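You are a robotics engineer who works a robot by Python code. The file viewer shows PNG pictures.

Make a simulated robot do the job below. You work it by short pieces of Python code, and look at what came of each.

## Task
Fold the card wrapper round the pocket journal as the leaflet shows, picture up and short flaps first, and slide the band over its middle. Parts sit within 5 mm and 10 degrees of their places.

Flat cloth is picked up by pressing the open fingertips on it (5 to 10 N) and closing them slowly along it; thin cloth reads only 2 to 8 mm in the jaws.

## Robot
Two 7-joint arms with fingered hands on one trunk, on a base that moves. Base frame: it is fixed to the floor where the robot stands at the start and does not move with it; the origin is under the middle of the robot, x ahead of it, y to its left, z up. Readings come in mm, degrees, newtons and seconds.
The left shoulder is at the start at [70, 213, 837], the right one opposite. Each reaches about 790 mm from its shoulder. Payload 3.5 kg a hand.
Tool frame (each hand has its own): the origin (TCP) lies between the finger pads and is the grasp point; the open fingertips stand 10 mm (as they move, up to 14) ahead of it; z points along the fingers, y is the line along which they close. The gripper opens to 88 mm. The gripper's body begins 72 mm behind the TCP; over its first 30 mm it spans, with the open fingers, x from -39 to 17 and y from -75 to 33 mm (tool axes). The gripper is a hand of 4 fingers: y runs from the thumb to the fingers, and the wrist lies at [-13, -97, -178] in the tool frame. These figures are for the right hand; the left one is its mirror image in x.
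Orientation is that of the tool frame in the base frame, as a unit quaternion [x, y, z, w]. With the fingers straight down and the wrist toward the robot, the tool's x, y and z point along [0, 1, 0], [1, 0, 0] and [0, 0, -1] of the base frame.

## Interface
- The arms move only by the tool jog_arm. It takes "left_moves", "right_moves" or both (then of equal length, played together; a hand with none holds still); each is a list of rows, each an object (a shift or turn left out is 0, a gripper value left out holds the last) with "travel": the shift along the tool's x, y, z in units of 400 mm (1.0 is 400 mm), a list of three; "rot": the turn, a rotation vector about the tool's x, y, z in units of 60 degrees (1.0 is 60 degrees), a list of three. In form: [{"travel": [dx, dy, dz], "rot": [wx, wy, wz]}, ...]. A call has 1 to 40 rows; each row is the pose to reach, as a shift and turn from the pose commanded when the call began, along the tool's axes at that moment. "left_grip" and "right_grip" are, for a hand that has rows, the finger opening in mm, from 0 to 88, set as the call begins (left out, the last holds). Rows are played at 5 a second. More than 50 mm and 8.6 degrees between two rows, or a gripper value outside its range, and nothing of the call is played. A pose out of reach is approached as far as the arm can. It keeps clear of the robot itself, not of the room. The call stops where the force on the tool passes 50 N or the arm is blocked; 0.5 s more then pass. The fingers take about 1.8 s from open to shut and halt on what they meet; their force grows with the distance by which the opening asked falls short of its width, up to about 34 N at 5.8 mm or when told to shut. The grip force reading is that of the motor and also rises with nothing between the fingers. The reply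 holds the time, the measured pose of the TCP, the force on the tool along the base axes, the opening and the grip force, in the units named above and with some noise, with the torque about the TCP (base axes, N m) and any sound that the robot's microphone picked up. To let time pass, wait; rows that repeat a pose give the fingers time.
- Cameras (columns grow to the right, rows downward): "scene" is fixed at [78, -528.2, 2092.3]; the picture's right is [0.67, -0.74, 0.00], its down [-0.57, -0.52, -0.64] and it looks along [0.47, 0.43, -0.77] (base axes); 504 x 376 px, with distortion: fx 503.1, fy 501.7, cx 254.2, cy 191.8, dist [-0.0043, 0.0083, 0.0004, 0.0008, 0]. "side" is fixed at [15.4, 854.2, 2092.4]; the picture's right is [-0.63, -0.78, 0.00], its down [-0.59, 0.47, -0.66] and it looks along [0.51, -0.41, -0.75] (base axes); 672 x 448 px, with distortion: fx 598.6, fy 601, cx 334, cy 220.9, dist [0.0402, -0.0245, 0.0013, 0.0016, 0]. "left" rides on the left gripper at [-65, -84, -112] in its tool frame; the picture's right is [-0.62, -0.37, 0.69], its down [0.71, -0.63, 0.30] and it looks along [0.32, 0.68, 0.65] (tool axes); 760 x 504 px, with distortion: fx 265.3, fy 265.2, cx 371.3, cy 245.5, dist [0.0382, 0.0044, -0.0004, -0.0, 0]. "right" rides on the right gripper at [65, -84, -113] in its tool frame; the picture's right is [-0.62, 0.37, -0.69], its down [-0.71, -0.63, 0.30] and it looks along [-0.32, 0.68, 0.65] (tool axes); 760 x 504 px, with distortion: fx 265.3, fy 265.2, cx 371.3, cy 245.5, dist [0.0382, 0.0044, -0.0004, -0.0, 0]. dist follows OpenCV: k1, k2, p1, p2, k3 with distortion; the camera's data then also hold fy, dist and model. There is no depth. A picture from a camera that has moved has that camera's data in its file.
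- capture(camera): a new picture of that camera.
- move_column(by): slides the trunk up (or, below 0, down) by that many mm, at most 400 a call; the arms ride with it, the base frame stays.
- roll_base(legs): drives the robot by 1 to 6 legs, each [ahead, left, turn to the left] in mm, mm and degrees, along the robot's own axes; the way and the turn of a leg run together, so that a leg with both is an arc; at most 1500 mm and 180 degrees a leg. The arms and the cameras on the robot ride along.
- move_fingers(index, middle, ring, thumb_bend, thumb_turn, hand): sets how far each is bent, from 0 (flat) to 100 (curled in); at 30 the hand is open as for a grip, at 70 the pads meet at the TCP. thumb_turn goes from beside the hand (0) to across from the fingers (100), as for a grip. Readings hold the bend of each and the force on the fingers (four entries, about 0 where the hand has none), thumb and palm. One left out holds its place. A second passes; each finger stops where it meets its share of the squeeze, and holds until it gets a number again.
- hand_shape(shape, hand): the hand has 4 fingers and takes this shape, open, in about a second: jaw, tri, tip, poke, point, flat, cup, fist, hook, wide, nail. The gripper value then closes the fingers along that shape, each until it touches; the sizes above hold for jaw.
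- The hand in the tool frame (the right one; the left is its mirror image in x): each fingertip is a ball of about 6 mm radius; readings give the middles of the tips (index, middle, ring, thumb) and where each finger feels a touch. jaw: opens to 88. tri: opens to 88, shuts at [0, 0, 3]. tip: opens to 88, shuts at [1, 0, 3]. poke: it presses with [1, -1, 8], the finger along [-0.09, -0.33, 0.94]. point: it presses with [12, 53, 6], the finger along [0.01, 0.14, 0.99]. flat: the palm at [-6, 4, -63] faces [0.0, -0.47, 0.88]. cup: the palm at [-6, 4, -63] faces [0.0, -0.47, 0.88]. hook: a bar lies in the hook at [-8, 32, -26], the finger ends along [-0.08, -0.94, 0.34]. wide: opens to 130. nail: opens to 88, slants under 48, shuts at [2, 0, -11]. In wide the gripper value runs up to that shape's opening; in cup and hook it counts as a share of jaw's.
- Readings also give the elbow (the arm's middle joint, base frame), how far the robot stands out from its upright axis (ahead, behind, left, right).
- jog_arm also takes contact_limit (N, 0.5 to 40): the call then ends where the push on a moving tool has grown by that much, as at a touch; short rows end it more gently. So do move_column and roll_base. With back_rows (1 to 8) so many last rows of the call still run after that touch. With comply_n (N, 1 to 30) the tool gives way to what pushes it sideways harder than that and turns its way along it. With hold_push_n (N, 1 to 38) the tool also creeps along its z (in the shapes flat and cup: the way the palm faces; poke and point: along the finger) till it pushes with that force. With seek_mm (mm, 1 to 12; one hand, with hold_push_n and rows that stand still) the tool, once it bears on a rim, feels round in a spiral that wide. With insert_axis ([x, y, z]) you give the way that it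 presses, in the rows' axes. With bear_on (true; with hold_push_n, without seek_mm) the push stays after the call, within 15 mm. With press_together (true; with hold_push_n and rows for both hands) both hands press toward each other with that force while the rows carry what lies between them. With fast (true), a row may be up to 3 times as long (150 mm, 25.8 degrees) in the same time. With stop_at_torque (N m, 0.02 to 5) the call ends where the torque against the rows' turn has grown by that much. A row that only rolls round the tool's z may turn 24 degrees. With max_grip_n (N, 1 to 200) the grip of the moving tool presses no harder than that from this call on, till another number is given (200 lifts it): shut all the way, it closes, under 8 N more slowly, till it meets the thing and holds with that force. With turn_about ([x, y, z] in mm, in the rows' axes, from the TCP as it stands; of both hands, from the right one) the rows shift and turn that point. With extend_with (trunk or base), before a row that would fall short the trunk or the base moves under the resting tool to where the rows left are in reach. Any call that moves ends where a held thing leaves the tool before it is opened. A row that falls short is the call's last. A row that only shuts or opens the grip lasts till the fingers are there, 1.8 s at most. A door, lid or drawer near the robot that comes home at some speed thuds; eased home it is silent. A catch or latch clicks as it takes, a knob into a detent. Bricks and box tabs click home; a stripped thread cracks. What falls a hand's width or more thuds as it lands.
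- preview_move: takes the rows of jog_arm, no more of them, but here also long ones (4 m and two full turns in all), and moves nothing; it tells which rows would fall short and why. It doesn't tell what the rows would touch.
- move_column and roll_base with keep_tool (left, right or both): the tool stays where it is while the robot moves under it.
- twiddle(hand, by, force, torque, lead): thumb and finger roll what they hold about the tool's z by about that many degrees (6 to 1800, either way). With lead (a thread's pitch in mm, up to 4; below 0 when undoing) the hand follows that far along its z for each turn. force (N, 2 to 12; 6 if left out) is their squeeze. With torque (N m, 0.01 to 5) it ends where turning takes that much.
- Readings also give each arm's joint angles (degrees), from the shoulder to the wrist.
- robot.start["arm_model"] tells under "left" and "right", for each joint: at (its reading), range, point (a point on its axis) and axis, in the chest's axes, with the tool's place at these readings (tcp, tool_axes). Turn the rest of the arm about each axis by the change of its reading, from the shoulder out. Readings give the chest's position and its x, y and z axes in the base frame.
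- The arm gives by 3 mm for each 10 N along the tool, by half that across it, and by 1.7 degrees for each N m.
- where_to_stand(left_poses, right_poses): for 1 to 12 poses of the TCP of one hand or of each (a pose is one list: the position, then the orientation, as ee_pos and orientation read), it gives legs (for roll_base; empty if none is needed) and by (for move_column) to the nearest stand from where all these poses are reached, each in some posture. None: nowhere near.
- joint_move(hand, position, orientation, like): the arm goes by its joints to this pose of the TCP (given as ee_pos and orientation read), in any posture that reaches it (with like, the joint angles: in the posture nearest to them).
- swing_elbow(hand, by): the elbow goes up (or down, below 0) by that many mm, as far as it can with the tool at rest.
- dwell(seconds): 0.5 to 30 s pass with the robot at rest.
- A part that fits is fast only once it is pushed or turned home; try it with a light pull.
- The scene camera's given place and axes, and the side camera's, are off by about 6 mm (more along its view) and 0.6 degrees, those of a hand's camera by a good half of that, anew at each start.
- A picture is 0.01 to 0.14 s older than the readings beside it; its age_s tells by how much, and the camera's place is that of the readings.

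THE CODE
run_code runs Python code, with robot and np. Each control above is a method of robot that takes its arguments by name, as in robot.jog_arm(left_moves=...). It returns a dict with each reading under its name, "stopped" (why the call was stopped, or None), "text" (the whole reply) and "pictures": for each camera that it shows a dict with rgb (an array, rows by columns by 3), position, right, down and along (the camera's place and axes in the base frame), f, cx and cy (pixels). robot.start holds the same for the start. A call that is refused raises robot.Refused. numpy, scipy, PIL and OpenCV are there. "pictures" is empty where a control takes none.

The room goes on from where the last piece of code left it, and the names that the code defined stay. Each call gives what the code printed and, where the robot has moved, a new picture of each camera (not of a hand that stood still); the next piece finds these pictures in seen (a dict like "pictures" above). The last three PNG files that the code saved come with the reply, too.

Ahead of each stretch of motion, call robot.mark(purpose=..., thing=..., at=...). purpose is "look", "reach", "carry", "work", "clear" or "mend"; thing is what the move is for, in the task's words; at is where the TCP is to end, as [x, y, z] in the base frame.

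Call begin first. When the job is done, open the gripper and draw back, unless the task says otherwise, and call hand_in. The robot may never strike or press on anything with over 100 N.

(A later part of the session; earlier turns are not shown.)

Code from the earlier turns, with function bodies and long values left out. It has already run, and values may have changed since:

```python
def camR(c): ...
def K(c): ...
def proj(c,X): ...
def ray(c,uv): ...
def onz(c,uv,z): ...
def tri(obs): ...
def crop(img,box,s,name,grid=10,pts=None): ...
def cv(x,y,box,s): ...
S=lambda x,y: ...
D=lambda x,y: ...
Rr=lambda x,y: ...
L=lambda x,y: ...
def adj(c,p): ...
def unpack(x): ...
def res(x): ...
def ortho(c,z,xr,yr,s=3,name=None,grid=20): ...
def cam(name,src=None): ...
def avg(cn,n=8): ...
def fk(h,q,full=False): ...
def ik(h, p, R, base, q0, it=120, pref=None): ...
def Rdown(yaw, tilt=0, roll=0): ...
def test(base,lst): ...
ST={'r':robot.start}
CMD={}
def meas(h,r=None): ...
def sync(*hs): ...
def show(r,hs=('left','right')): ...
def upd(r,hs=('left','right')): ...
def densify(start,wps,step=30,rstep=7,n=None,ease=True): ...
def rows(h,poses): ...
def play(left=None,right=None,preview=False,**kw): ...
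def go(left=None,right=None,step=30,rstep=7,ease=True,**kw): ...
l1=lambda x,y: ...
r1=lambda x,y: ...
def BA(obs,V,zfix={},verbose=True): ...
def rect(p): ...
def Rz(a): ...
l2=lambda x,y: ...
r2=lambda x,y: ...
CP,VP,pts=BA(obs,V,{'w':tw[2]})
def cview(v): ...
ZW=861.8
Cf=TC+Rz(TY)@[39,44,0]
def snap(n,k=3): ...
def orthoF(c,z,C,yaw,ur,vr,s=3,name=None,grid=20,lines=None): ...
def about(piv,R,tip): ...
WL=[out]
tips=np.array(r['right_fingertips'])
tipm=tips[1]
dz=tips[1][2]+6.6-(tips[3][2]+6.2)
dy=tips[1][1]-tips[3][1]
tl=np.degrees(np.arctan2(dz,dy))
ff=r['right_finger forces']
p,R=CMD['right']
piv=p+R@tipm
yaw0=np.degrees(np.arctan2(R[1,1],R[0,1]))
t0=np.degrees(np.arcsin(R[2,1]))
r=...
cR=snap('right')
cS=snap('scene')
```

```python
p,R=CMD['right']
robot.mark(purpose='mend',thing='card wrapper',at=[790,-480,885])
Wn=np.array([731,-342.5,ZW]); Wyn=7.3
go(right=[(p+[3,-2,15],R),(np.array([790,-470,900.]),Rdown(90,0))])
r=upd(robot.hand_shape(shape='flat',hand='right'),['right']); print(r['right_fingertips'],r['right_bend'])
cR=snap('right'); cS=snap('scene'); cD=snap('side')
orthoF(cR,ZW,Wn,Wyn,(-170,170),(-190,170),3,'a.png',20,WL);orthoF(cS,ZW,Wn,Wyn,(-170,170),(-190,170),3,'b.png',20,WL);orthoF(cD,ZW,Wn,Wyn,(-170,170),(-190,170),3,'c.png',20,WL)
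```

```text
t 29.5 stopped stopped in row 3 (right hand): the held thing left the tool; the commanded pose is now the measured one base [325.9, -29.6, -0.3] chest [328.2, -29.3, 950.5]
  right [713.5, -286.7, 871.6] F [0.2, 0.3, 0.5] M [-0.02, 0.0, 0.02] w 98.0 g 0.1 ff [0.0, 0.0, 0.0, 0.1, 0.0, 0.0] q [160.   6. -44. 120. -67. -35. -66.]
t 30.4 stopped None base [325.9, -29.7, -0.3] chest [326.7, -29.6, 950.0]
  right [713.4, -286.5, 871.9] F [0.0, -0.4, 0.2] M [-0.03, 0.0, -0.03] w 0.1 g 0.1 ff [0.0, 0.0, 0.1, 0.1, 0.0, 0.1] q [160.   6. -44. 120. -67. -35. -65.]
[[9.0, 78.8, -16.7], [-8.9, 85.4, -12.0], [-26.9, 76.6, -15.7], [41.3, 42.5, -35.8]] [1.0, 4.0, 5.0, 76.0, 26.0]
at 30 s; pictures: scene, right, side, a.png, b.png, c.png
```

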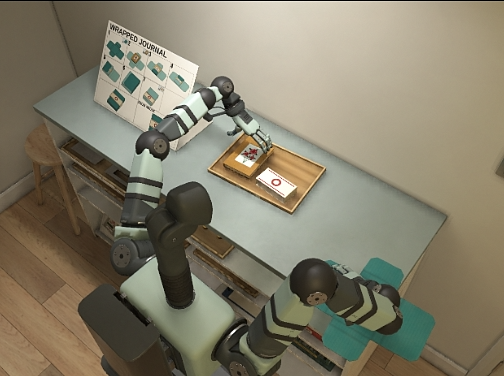

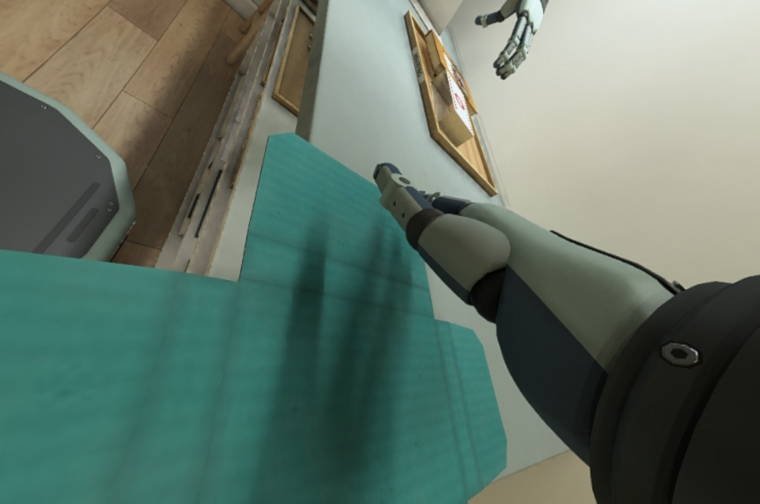

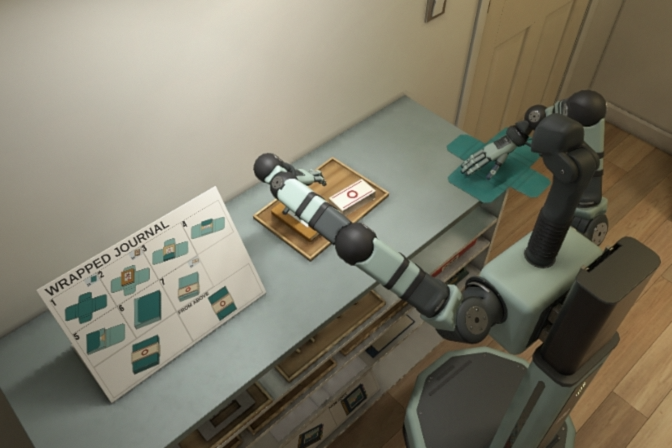

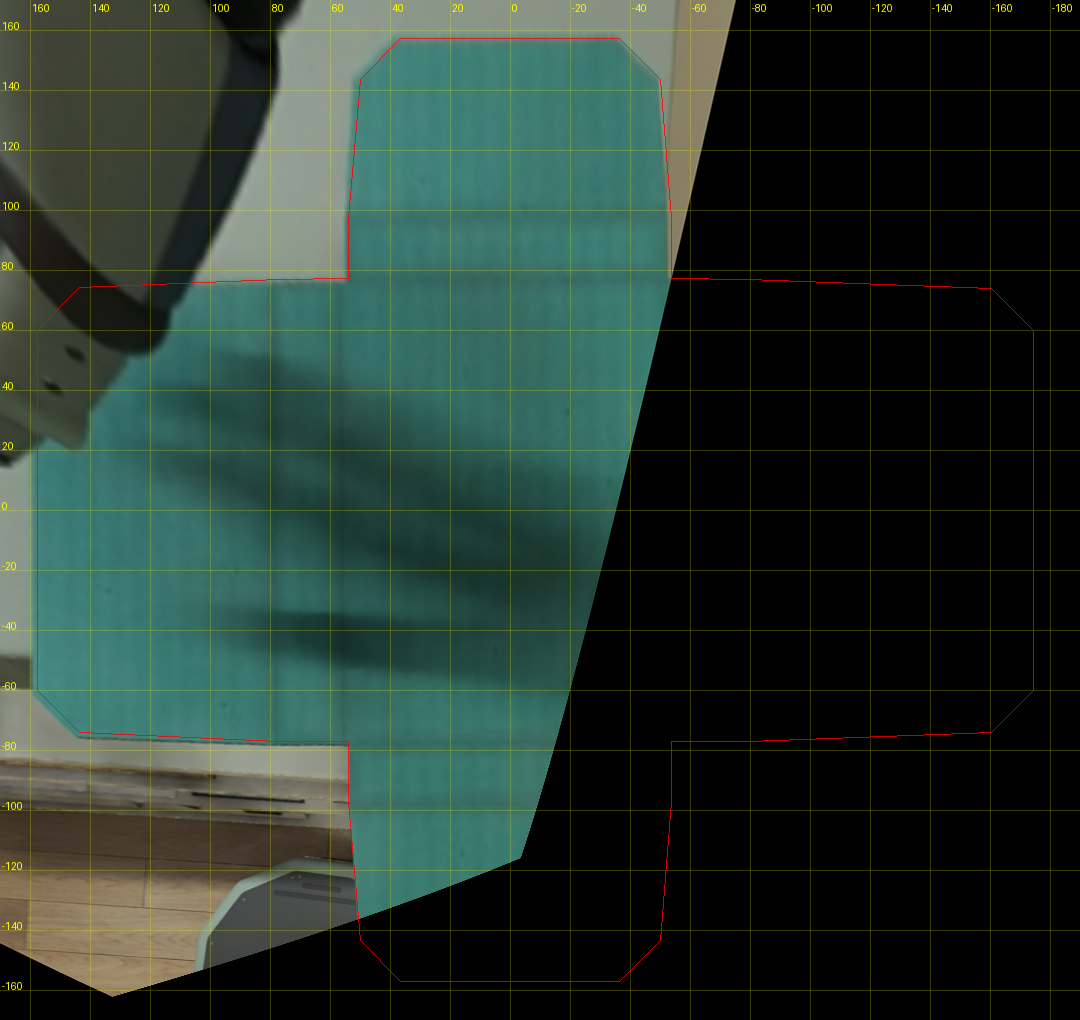

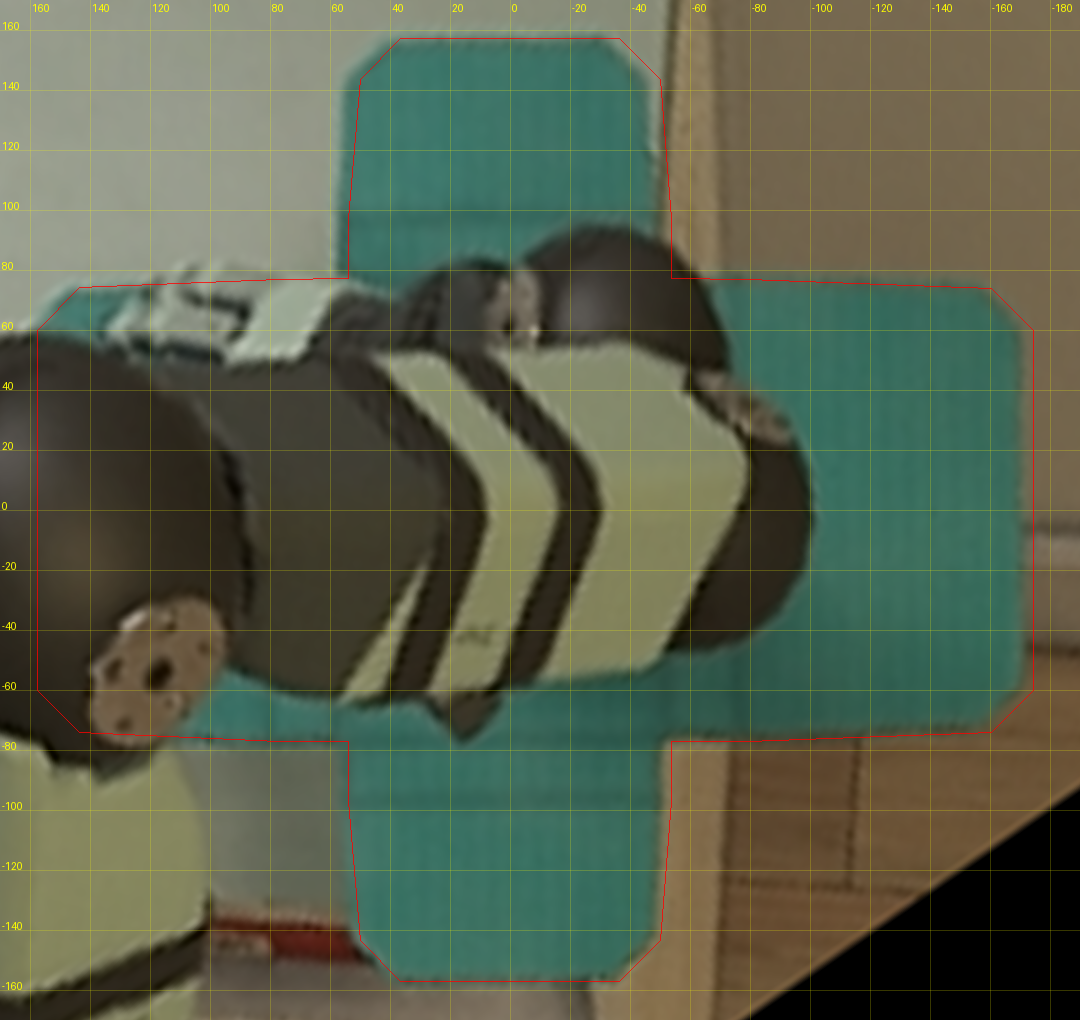

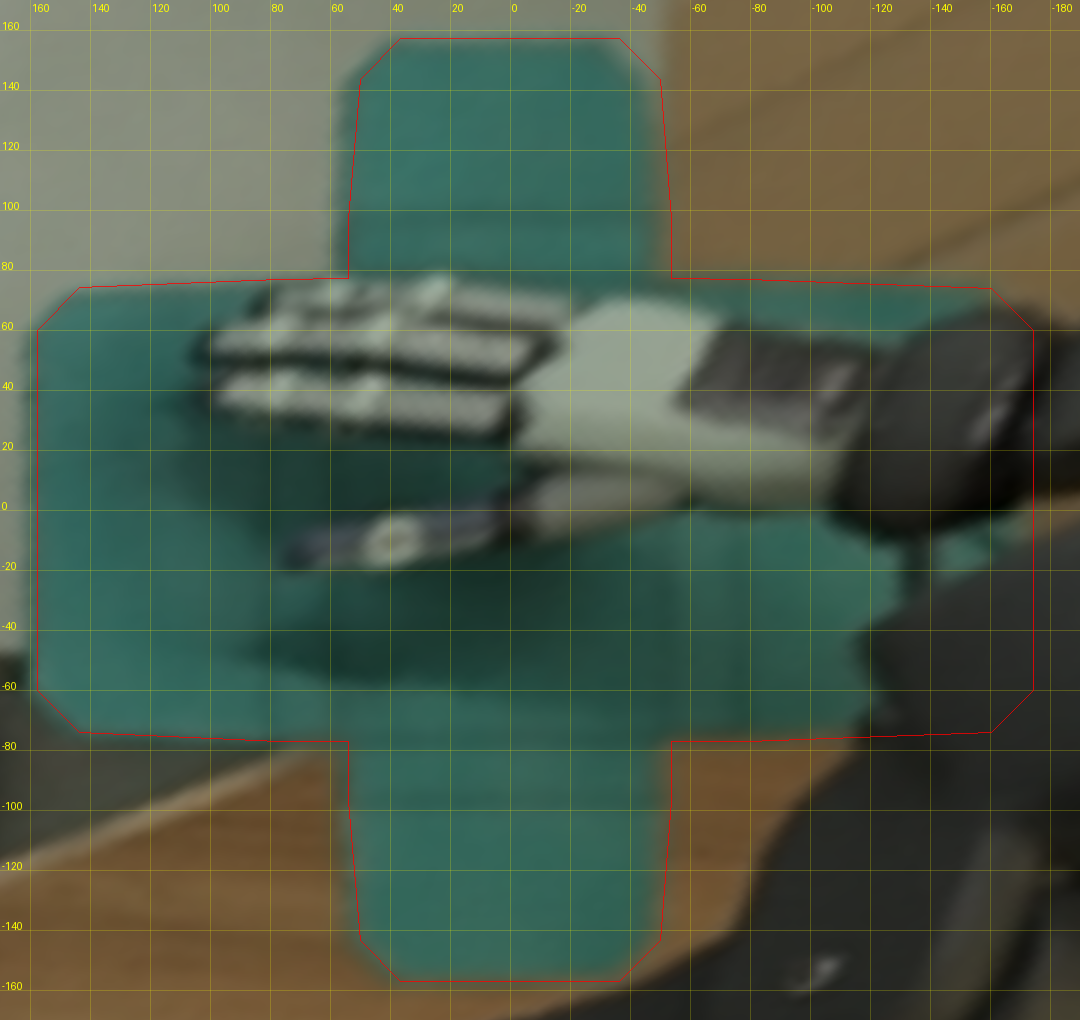

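```python
sync('right')
FT=np.array(ST['r']['right_fingertips']); IDX=FT[0].copy()
Wn=np.array([731,-340.5,0]); 
def wp(u,v,z,C=None,yaw=None): 
    C=Wn if C is None else C; yaw=Wyn if yaw is None else yaw
    return np.r_[(np.array([C[0],C[1],0])+Rz(yaw)@[u,v,0])[:2],z]
Rp=Rdown(87,-5)
w=[about(wp(75,-30,900),Rdown(80,-2),IDX),about(wp(97,-82,880),Rp,IDX),about(wp(95,-83,860),Rp,IDX)]
robot.mark(purpose='mend',thing='card wrapper',at=w[-1][0].round().tolist())
a=densify(CMD['right'],w,step=22); b=densify(w[-1],[about(wp(83-34,-92,859),Rp,IDX)],step=7)
play(right=a+b,preview=True)
r=play(right=a+b)
cR=snap('right'); cS=snap('scene'); cD=snap('side')
orthoF(cR,ZW,Cf,-2.9,(-170,170),(-190,170),3,'a.png',20,WL);orthoF(cS,ZW,Cf,-2.9,(-170,170),(-190,170),3,'b.png',20,WL);orthoF(cD,ZW,Cf,-2.9,(-170,170),(-190,170),3,'c.png',20,WL)
```

```text
right hand would fall short: row 11 (row 11: the arm would meet the robot's body; short by 25.0 mm and 2.0 degrees; another posture of the arm reaches the last pose; with extend_with the robot looks for a place from which the rows are in reach)
right fingertips at the last pose, as now bent (base frame): [[790.0, -426.0, 859.0], [810.0, -421.0, 853.0], [827.0, -430.0, 857.0], [757.0, -459.0, 881.0]]
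t 33.6 stopped None base [325.9, -29.7, -0.3] chest [326.6, -29.2, 950.2]
  right [807.1, -442.9, 884.1] F [0.5, -0.7, -0.1] M [0.01, -0.02, 0.02] w 80.7 g 0.0 ff [0.0, 0.0, 0.1, 0.0, 0.0, 0.0] q [140.  42. -10.  58. -63. -81. -53.]
  > right hand out of reach, approached as far as the arm can: row 11 (row 11: the arm would meet the robot's body; short by 24.0 mm and 2.0 degrees)
at 34 s; pictures: scene, right, side, a.png, b.png, c.png
```

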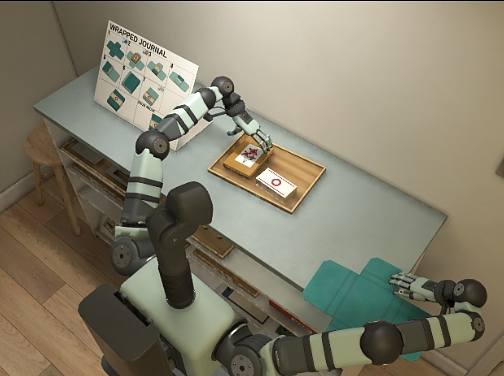

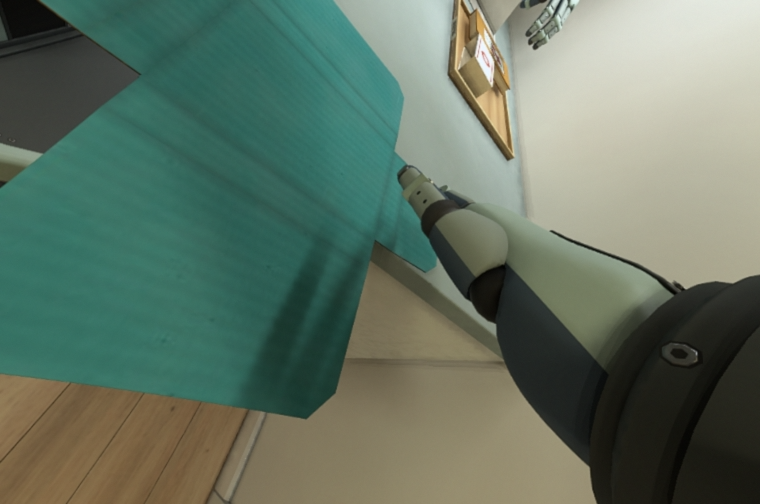

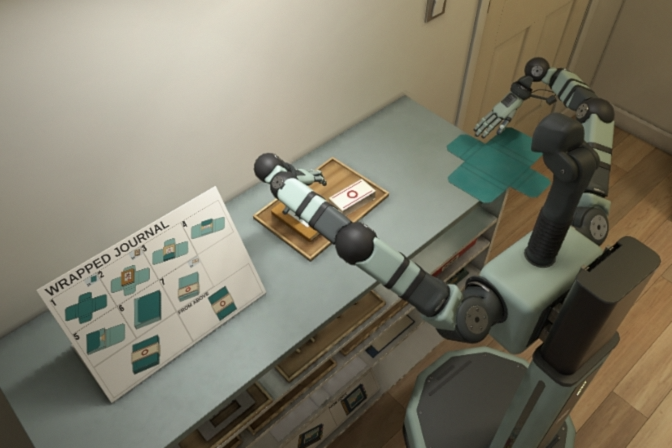

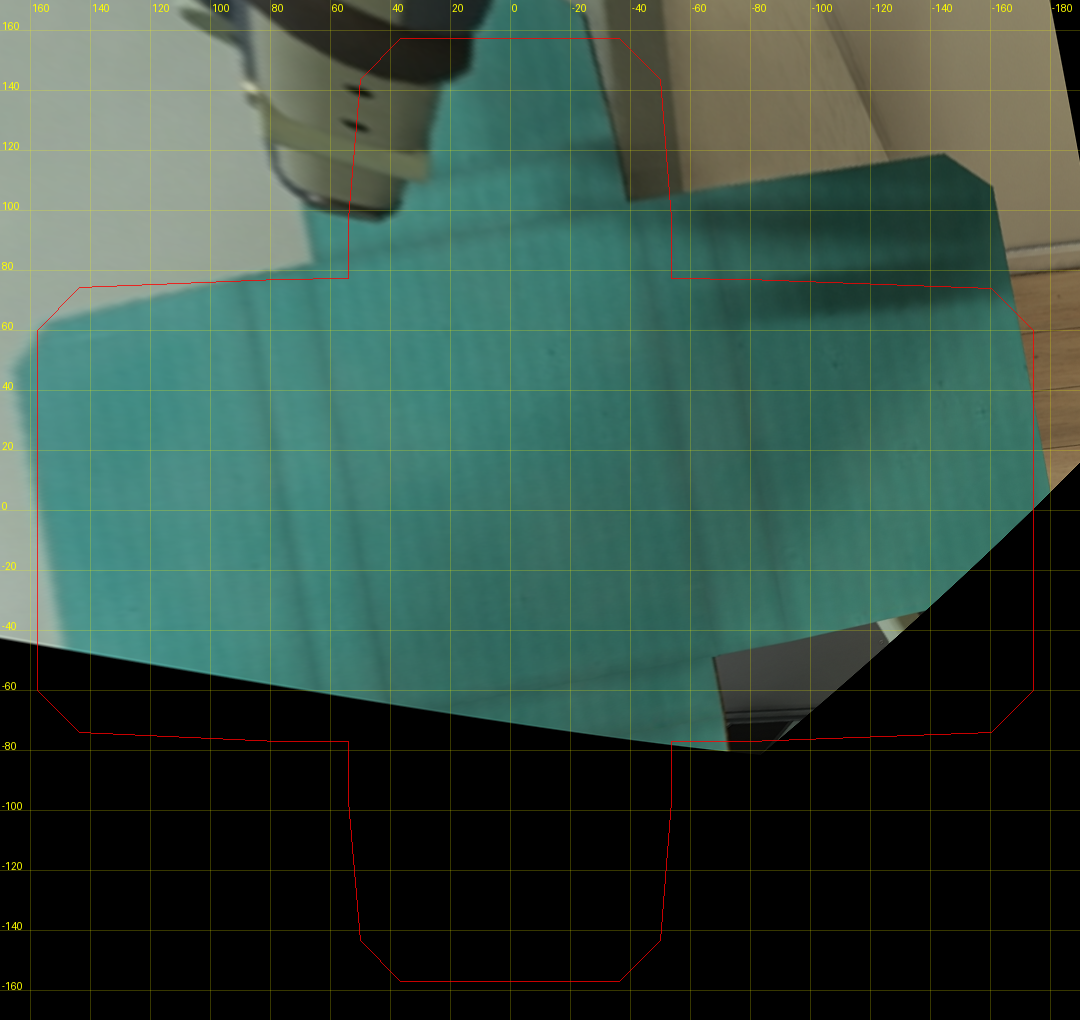

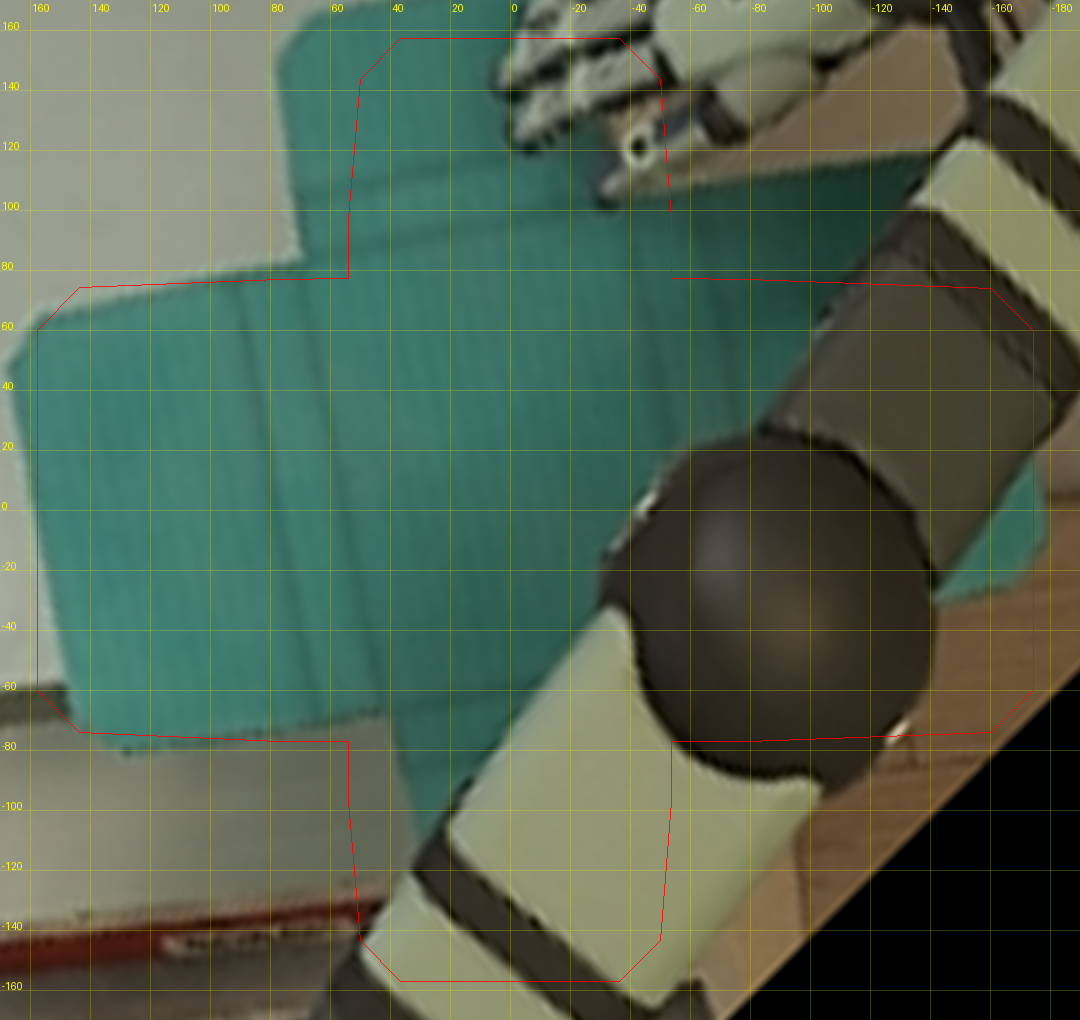

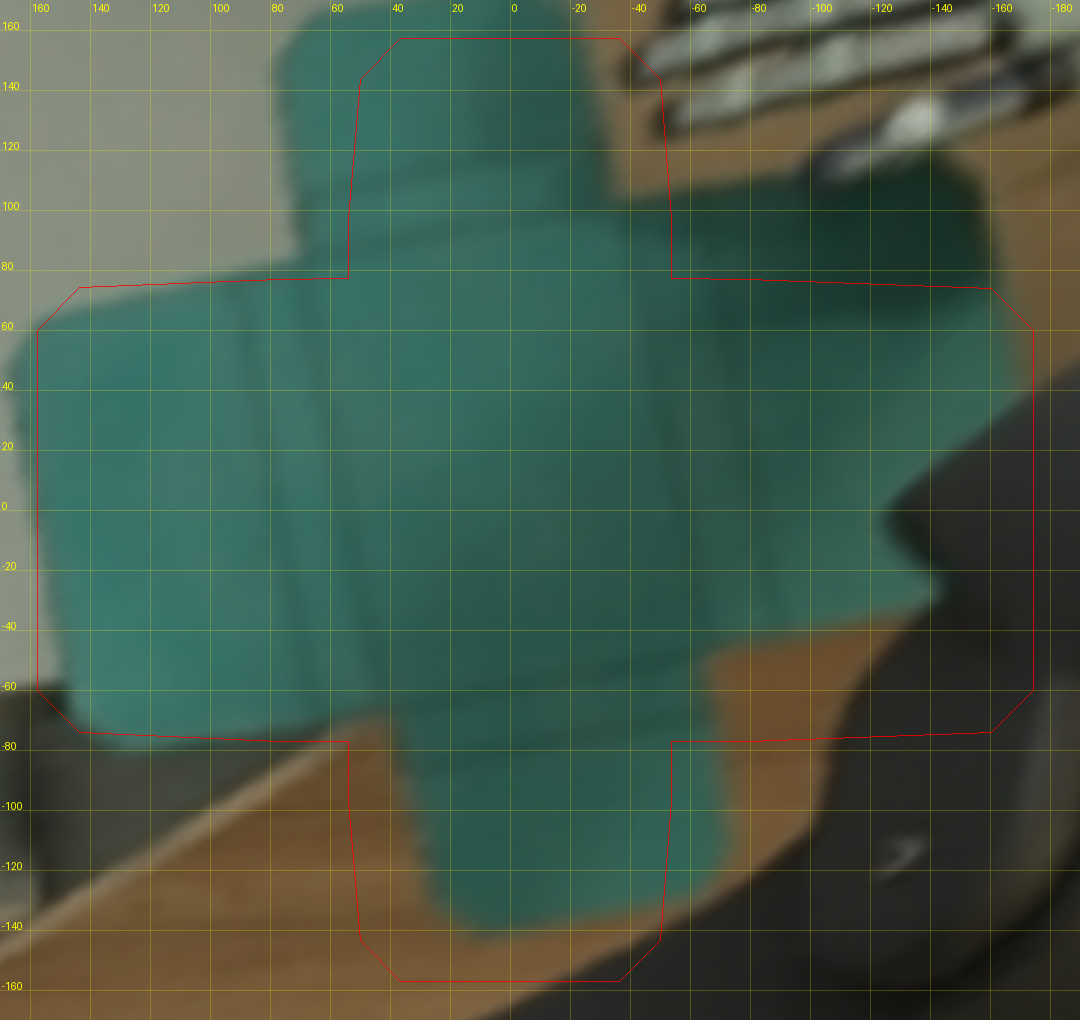

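```python
def prev(left=None,right=None):
    a={h+'_moves':rows(h,v) for h,v in(('left',left),('right',right)) if v is not None}
    t=robot.preview_move(**a)['text']; ok=t.startswith('every row is in reach')
    if not ok: print(t)
    return ok
def play(left=None,right=None,check=True,**kw):
    a={}; d={h:v for h,v in(('left',left),('right',right)) if v is not None}
    if check and not prev(left,right): raise RuntimeError('not in reach; nothing moved')
    for h,v in d.items(): a[h+'_moves']=rows(h,v)
    r=robot.jog_arm(**a,**kw); ST['r']=r
    for h,v in d.items():
        if r['stopped'] or 'hold_push_n' in kw or 'comply_n' in kw or 'out of reach' in r['text']: sync(h)
        else: CMD[h]=(np.array(v[-1][0],float),v[-1][1])
    show(r,list(d)); return r
robot.mark(purpose='mend',thing='card wrapper',at=[807,-443,884])
r=upd(robot.move_column(by=190,keep_tool='both')); sync()
Wn=np.array([728.5,-339.5,0]); Wyn=6.5
cS=snap('scene'); cR=snap('right')
orthoF(cS,ZW,Wn,Wyn,(-170,170),(-190,170),3,'b.png',20,WL);orthoF(cR,ZW,Wn,Wyn,(-170,170),(-190,170),3,'a.png',20,WL)
for yw in (87,70,55):
    Rp=Rdown(yw,-5)
    w=[about(wp(97,-82,880),Rp,IDX),about(wp(95,-83,860),Rp,IDX)]
    a=densify(CMD['right'],w,step=18); b=densify(w[-1],[about(wp(83-31,-92,859),Rp,IDX)],step=7)
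    print(yw,prev(right=a+b))
```

```text
t 37.0 stopped None base [325.9, -29.7, -0.3] chest [327.9, -30.2, 1139.9]
  left [905.5, 237.8, 943.0] F [-0.1, -1.0, 0.0] M [0.01, 0.01, -0.02] w 130.2 g 0.0 ff [0.0, 0.0, 0.0, 0.1, 0.0, 0.0] q [120.  32.  16.  65. -13. -60. -88.]
  right [806.5, -442.7, 883.9] F [0.0, 0.0, 0.7] M [0.02, 0.01, 0.01] w 80.7 g 0.1 ff [0.1, 0.1, 0.1, 0.1, 0.0, 0.0] q [116.  37. -24.  61. -66. -50. -71.]
87 True
70 True
55 True
at 37 s; pictures: scene, side, b.png, a.png
```

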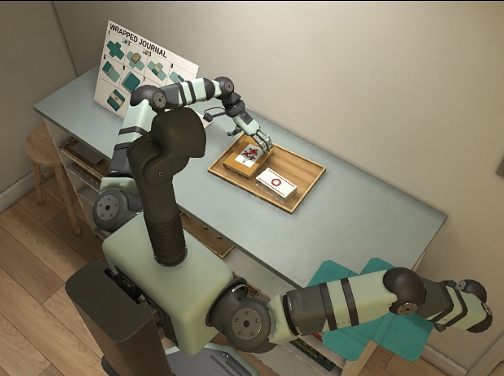

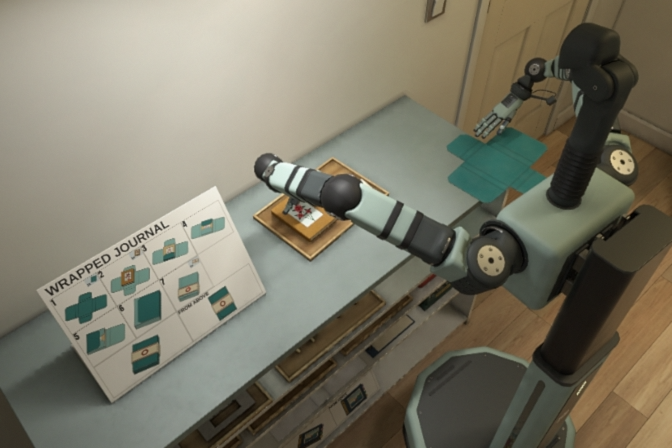

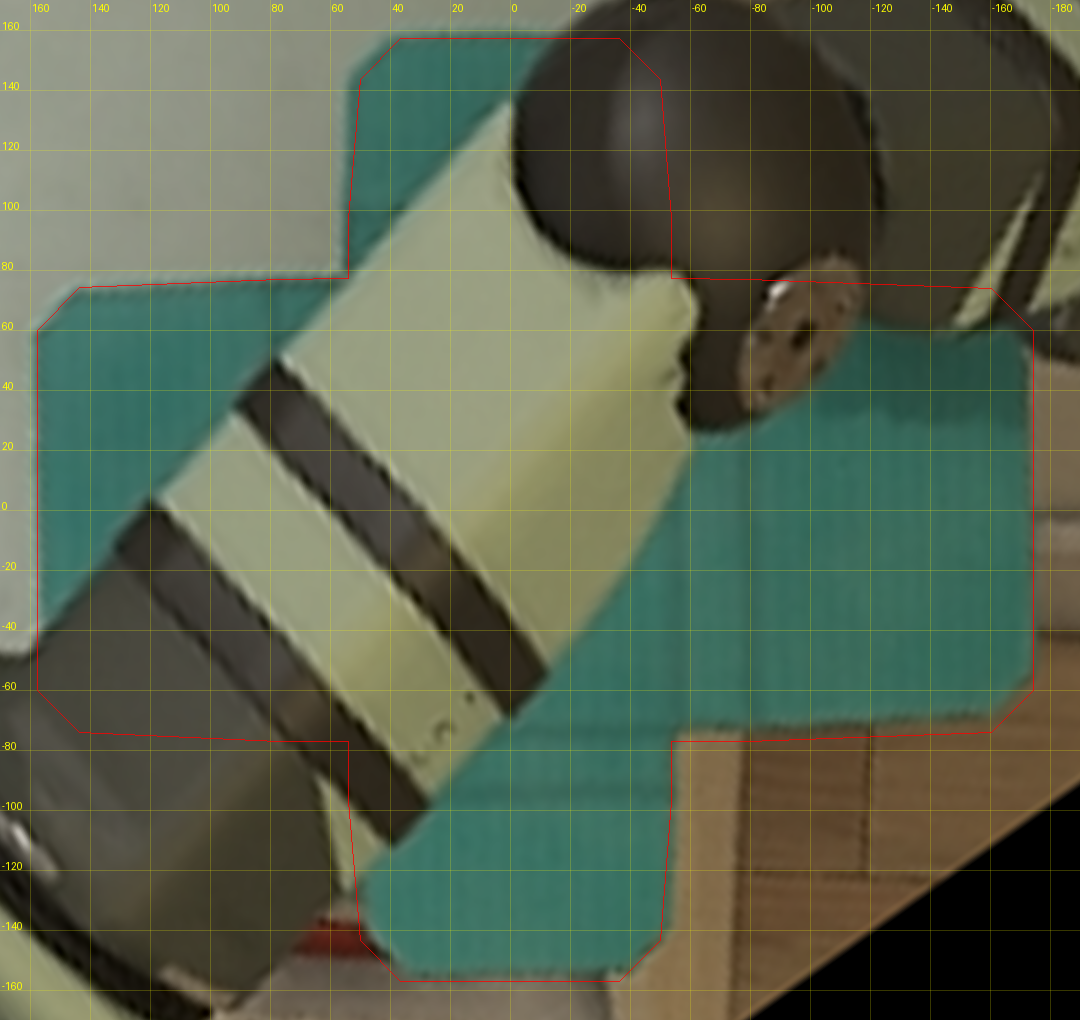

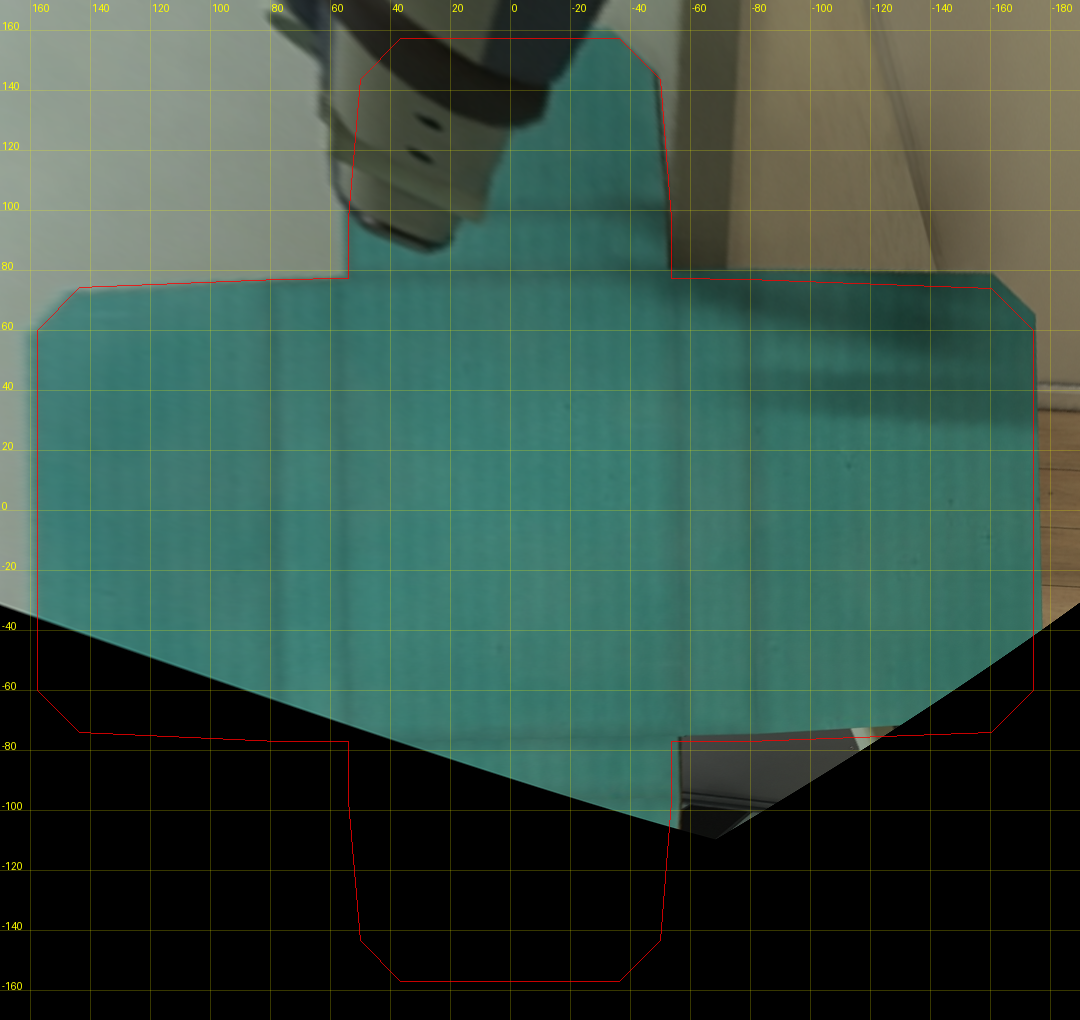

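```python
Wn=np.array([730.5,-339.8,0]); Wyn=7.6
Rp=Rdown(85,-5)
w=[about(wp(96,-80,882),Rp,IDX),about(wp(94,-83,860),Rp,IDX)]
a=densify(CMD['right'],w,step=18); b=densify(w[-1],[about(wp(83.5-34,-93,859),Rp,IDX)],step=7)
robot.mark(purpose='mend',thing='card wrapper',at=b[-1][0].round().tolist())
r=play(right=a+b)
cR=snap('right'); cS=snap('scene'); cD=snap('side')
orthoF(cR,ZW,Cf,-2.9,(-170,170),(-190,170),3,'a.png',20,WL);orthoF(cS,ZW,Cf,-2.9,(-170,170),(-190,170),3,'b.png',20,WL);orthoF(cD,ZW,Cf,-2.9,(-170,170),(-190,170),3,'c.png',20,WL)
```

```text
t 40.7 stopped None base [325.9, -29.7, -0.3] chest [327.9, -30.4, 1139.9]
  right [795.6, -506.3, 851.4] F [0.1, 0.0, 0.5] M [-0.02, 0.01, 0.02] w 80.7 g 0.0 ff [0.0, 0.0, 0.0, 0.1, 0.0, 0.1] q [101.  48.  -5.  40. -64. -68. -75.]
at 41 s; pictures: scene, right, side, a.png, b.png, c.png
```

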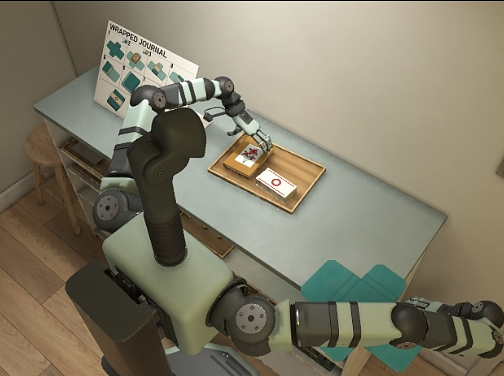

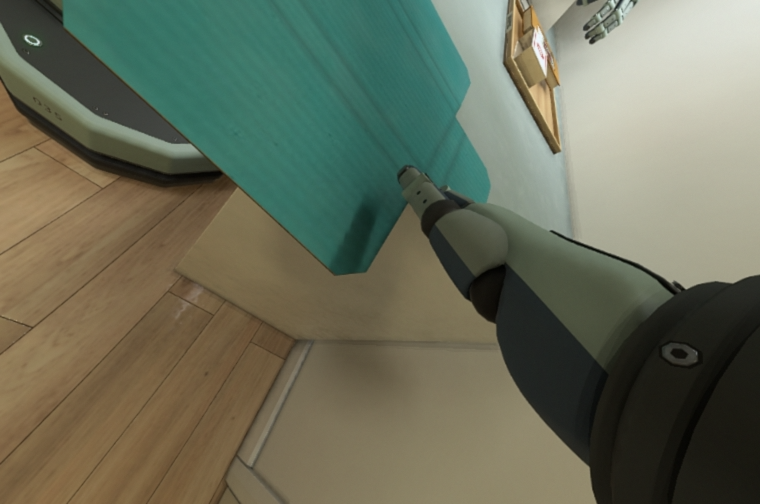

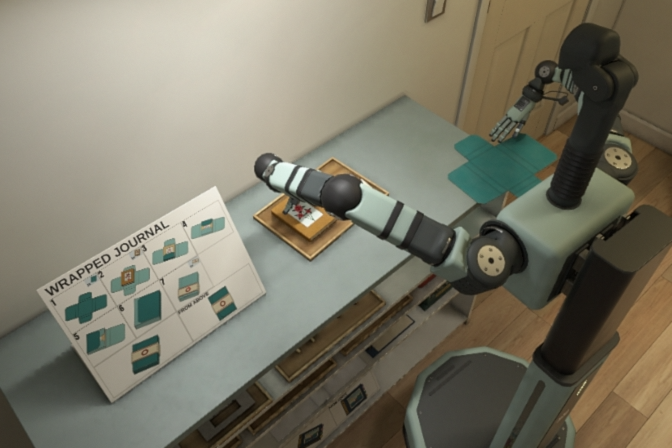

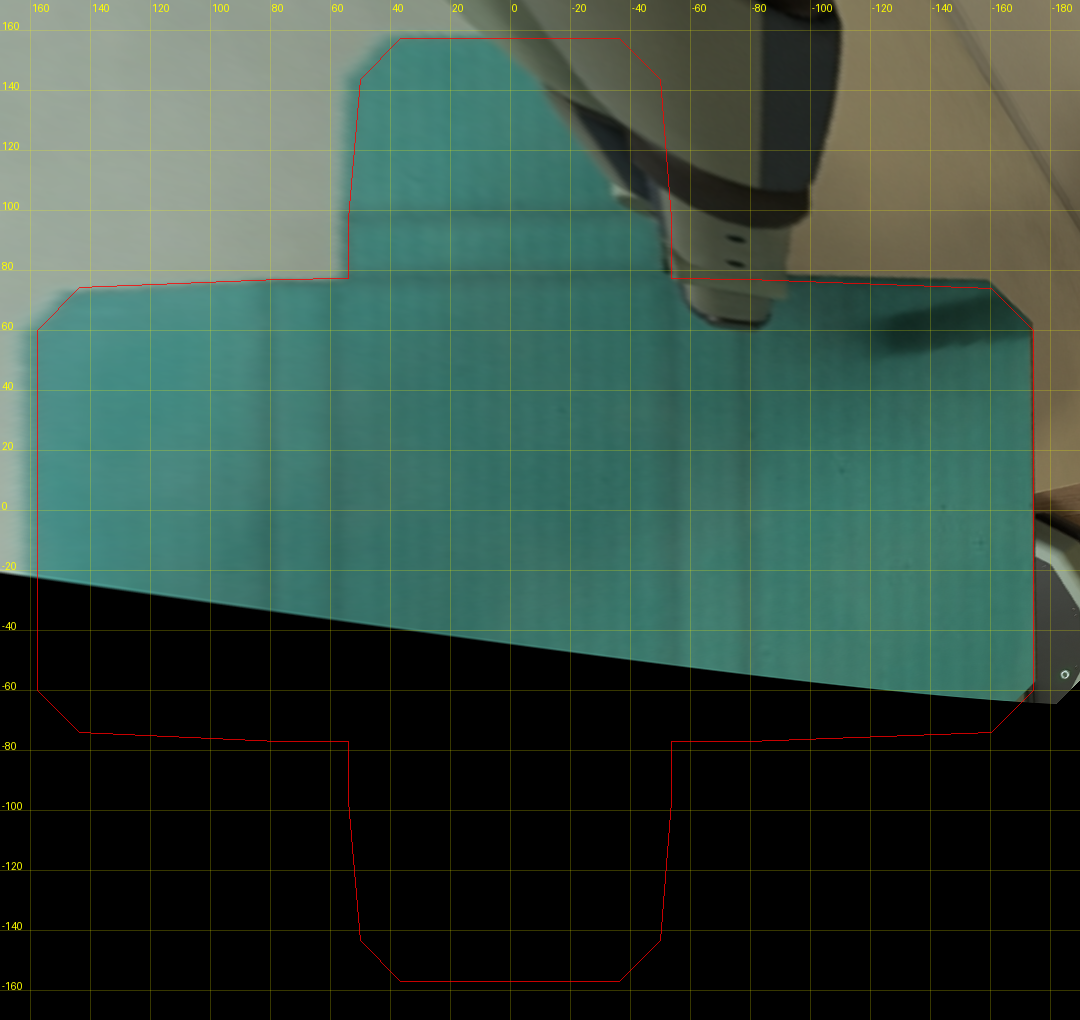

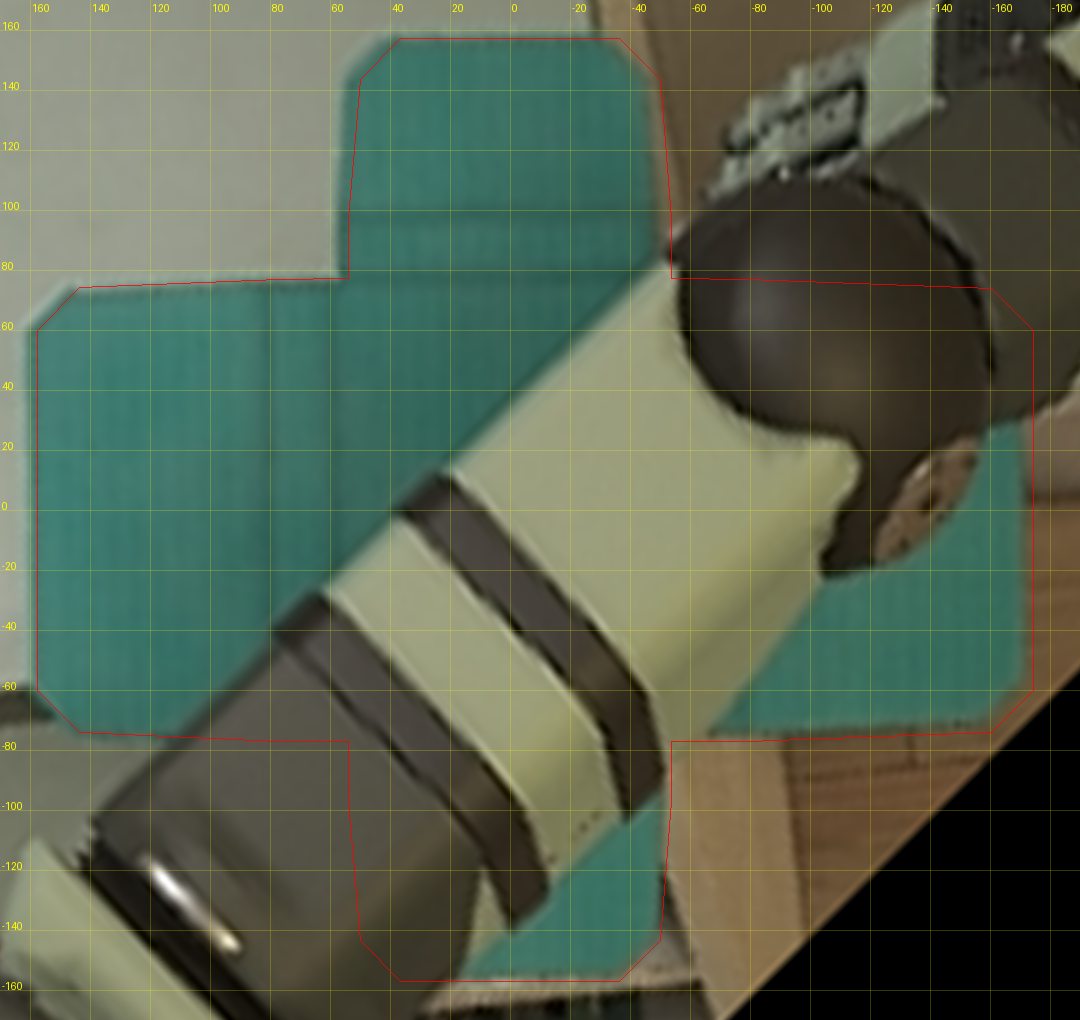

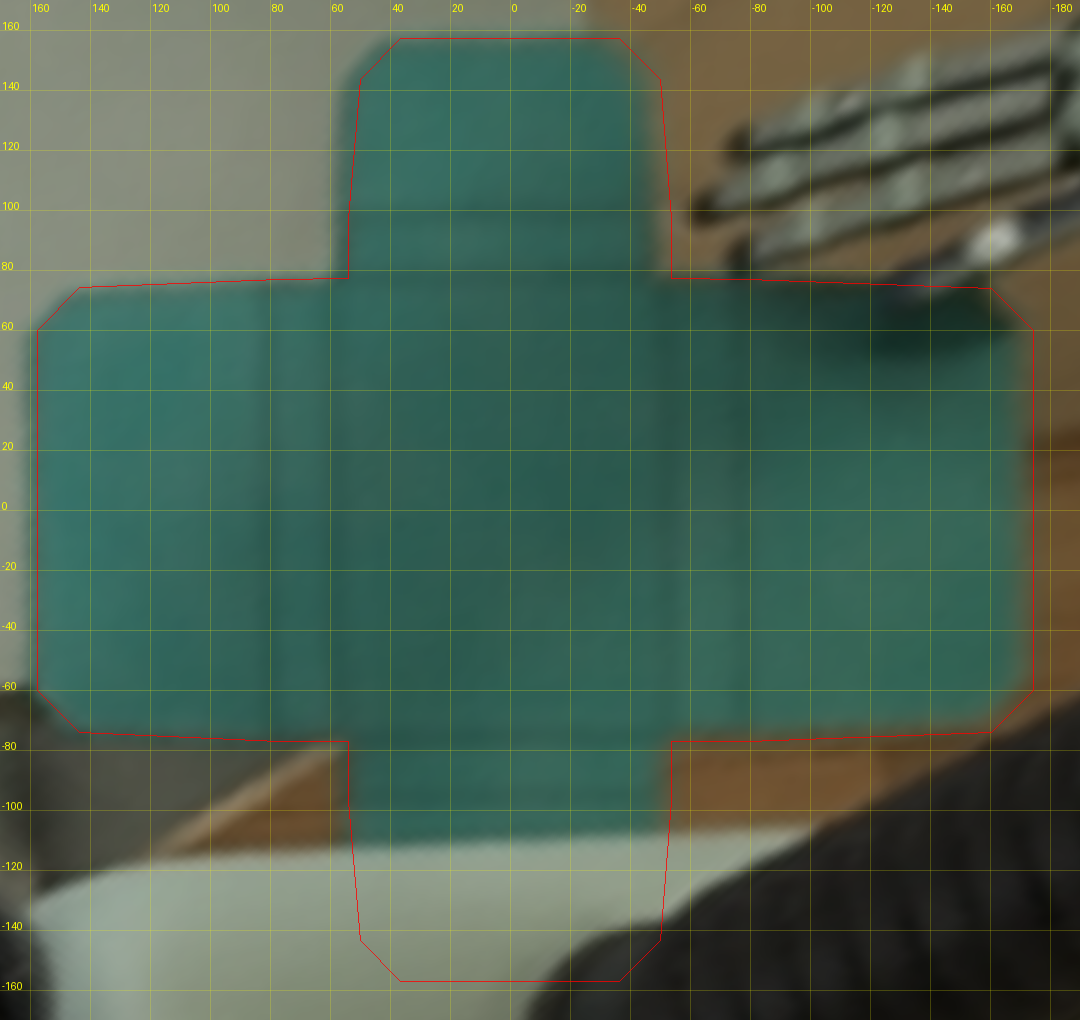

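```python
Jc=np.array([911.3,240.2,893.3]); Jy=8.45
cL=snap('left')
JL=[[(74,52.3),(74,-52.3),(-74,-52.3),(-74,52.3),(74,52.3)]]
pic=[(Rz(-Jy)@(pts[k]-Jc))[:2] for k in('j_pNR','j_pFR')]; print(pic)
JL.append([(-42,-33.3),(47.5,-33.3),(47.5,28.7),(-42,28.7),(-42,-33.3)])
orthoF(cL,893.3,Jc,Jy,(-90,90),(-90,90),5,'a.png',10,JL)
orthoF(cview('l2'),893.3,Jc,Jy,(-90,90),(-90,90),5,'b.png',10,JL)
print(cL['position'],cview('l2')['position'])
```

```text
[array([-42. , -33.4]), array([ 47.5, -33.3])]
[ 829.5  307.  1053.3] [ 830.4  309.5 1054.6]
at 41 s; pictures: a.png, b.png
```

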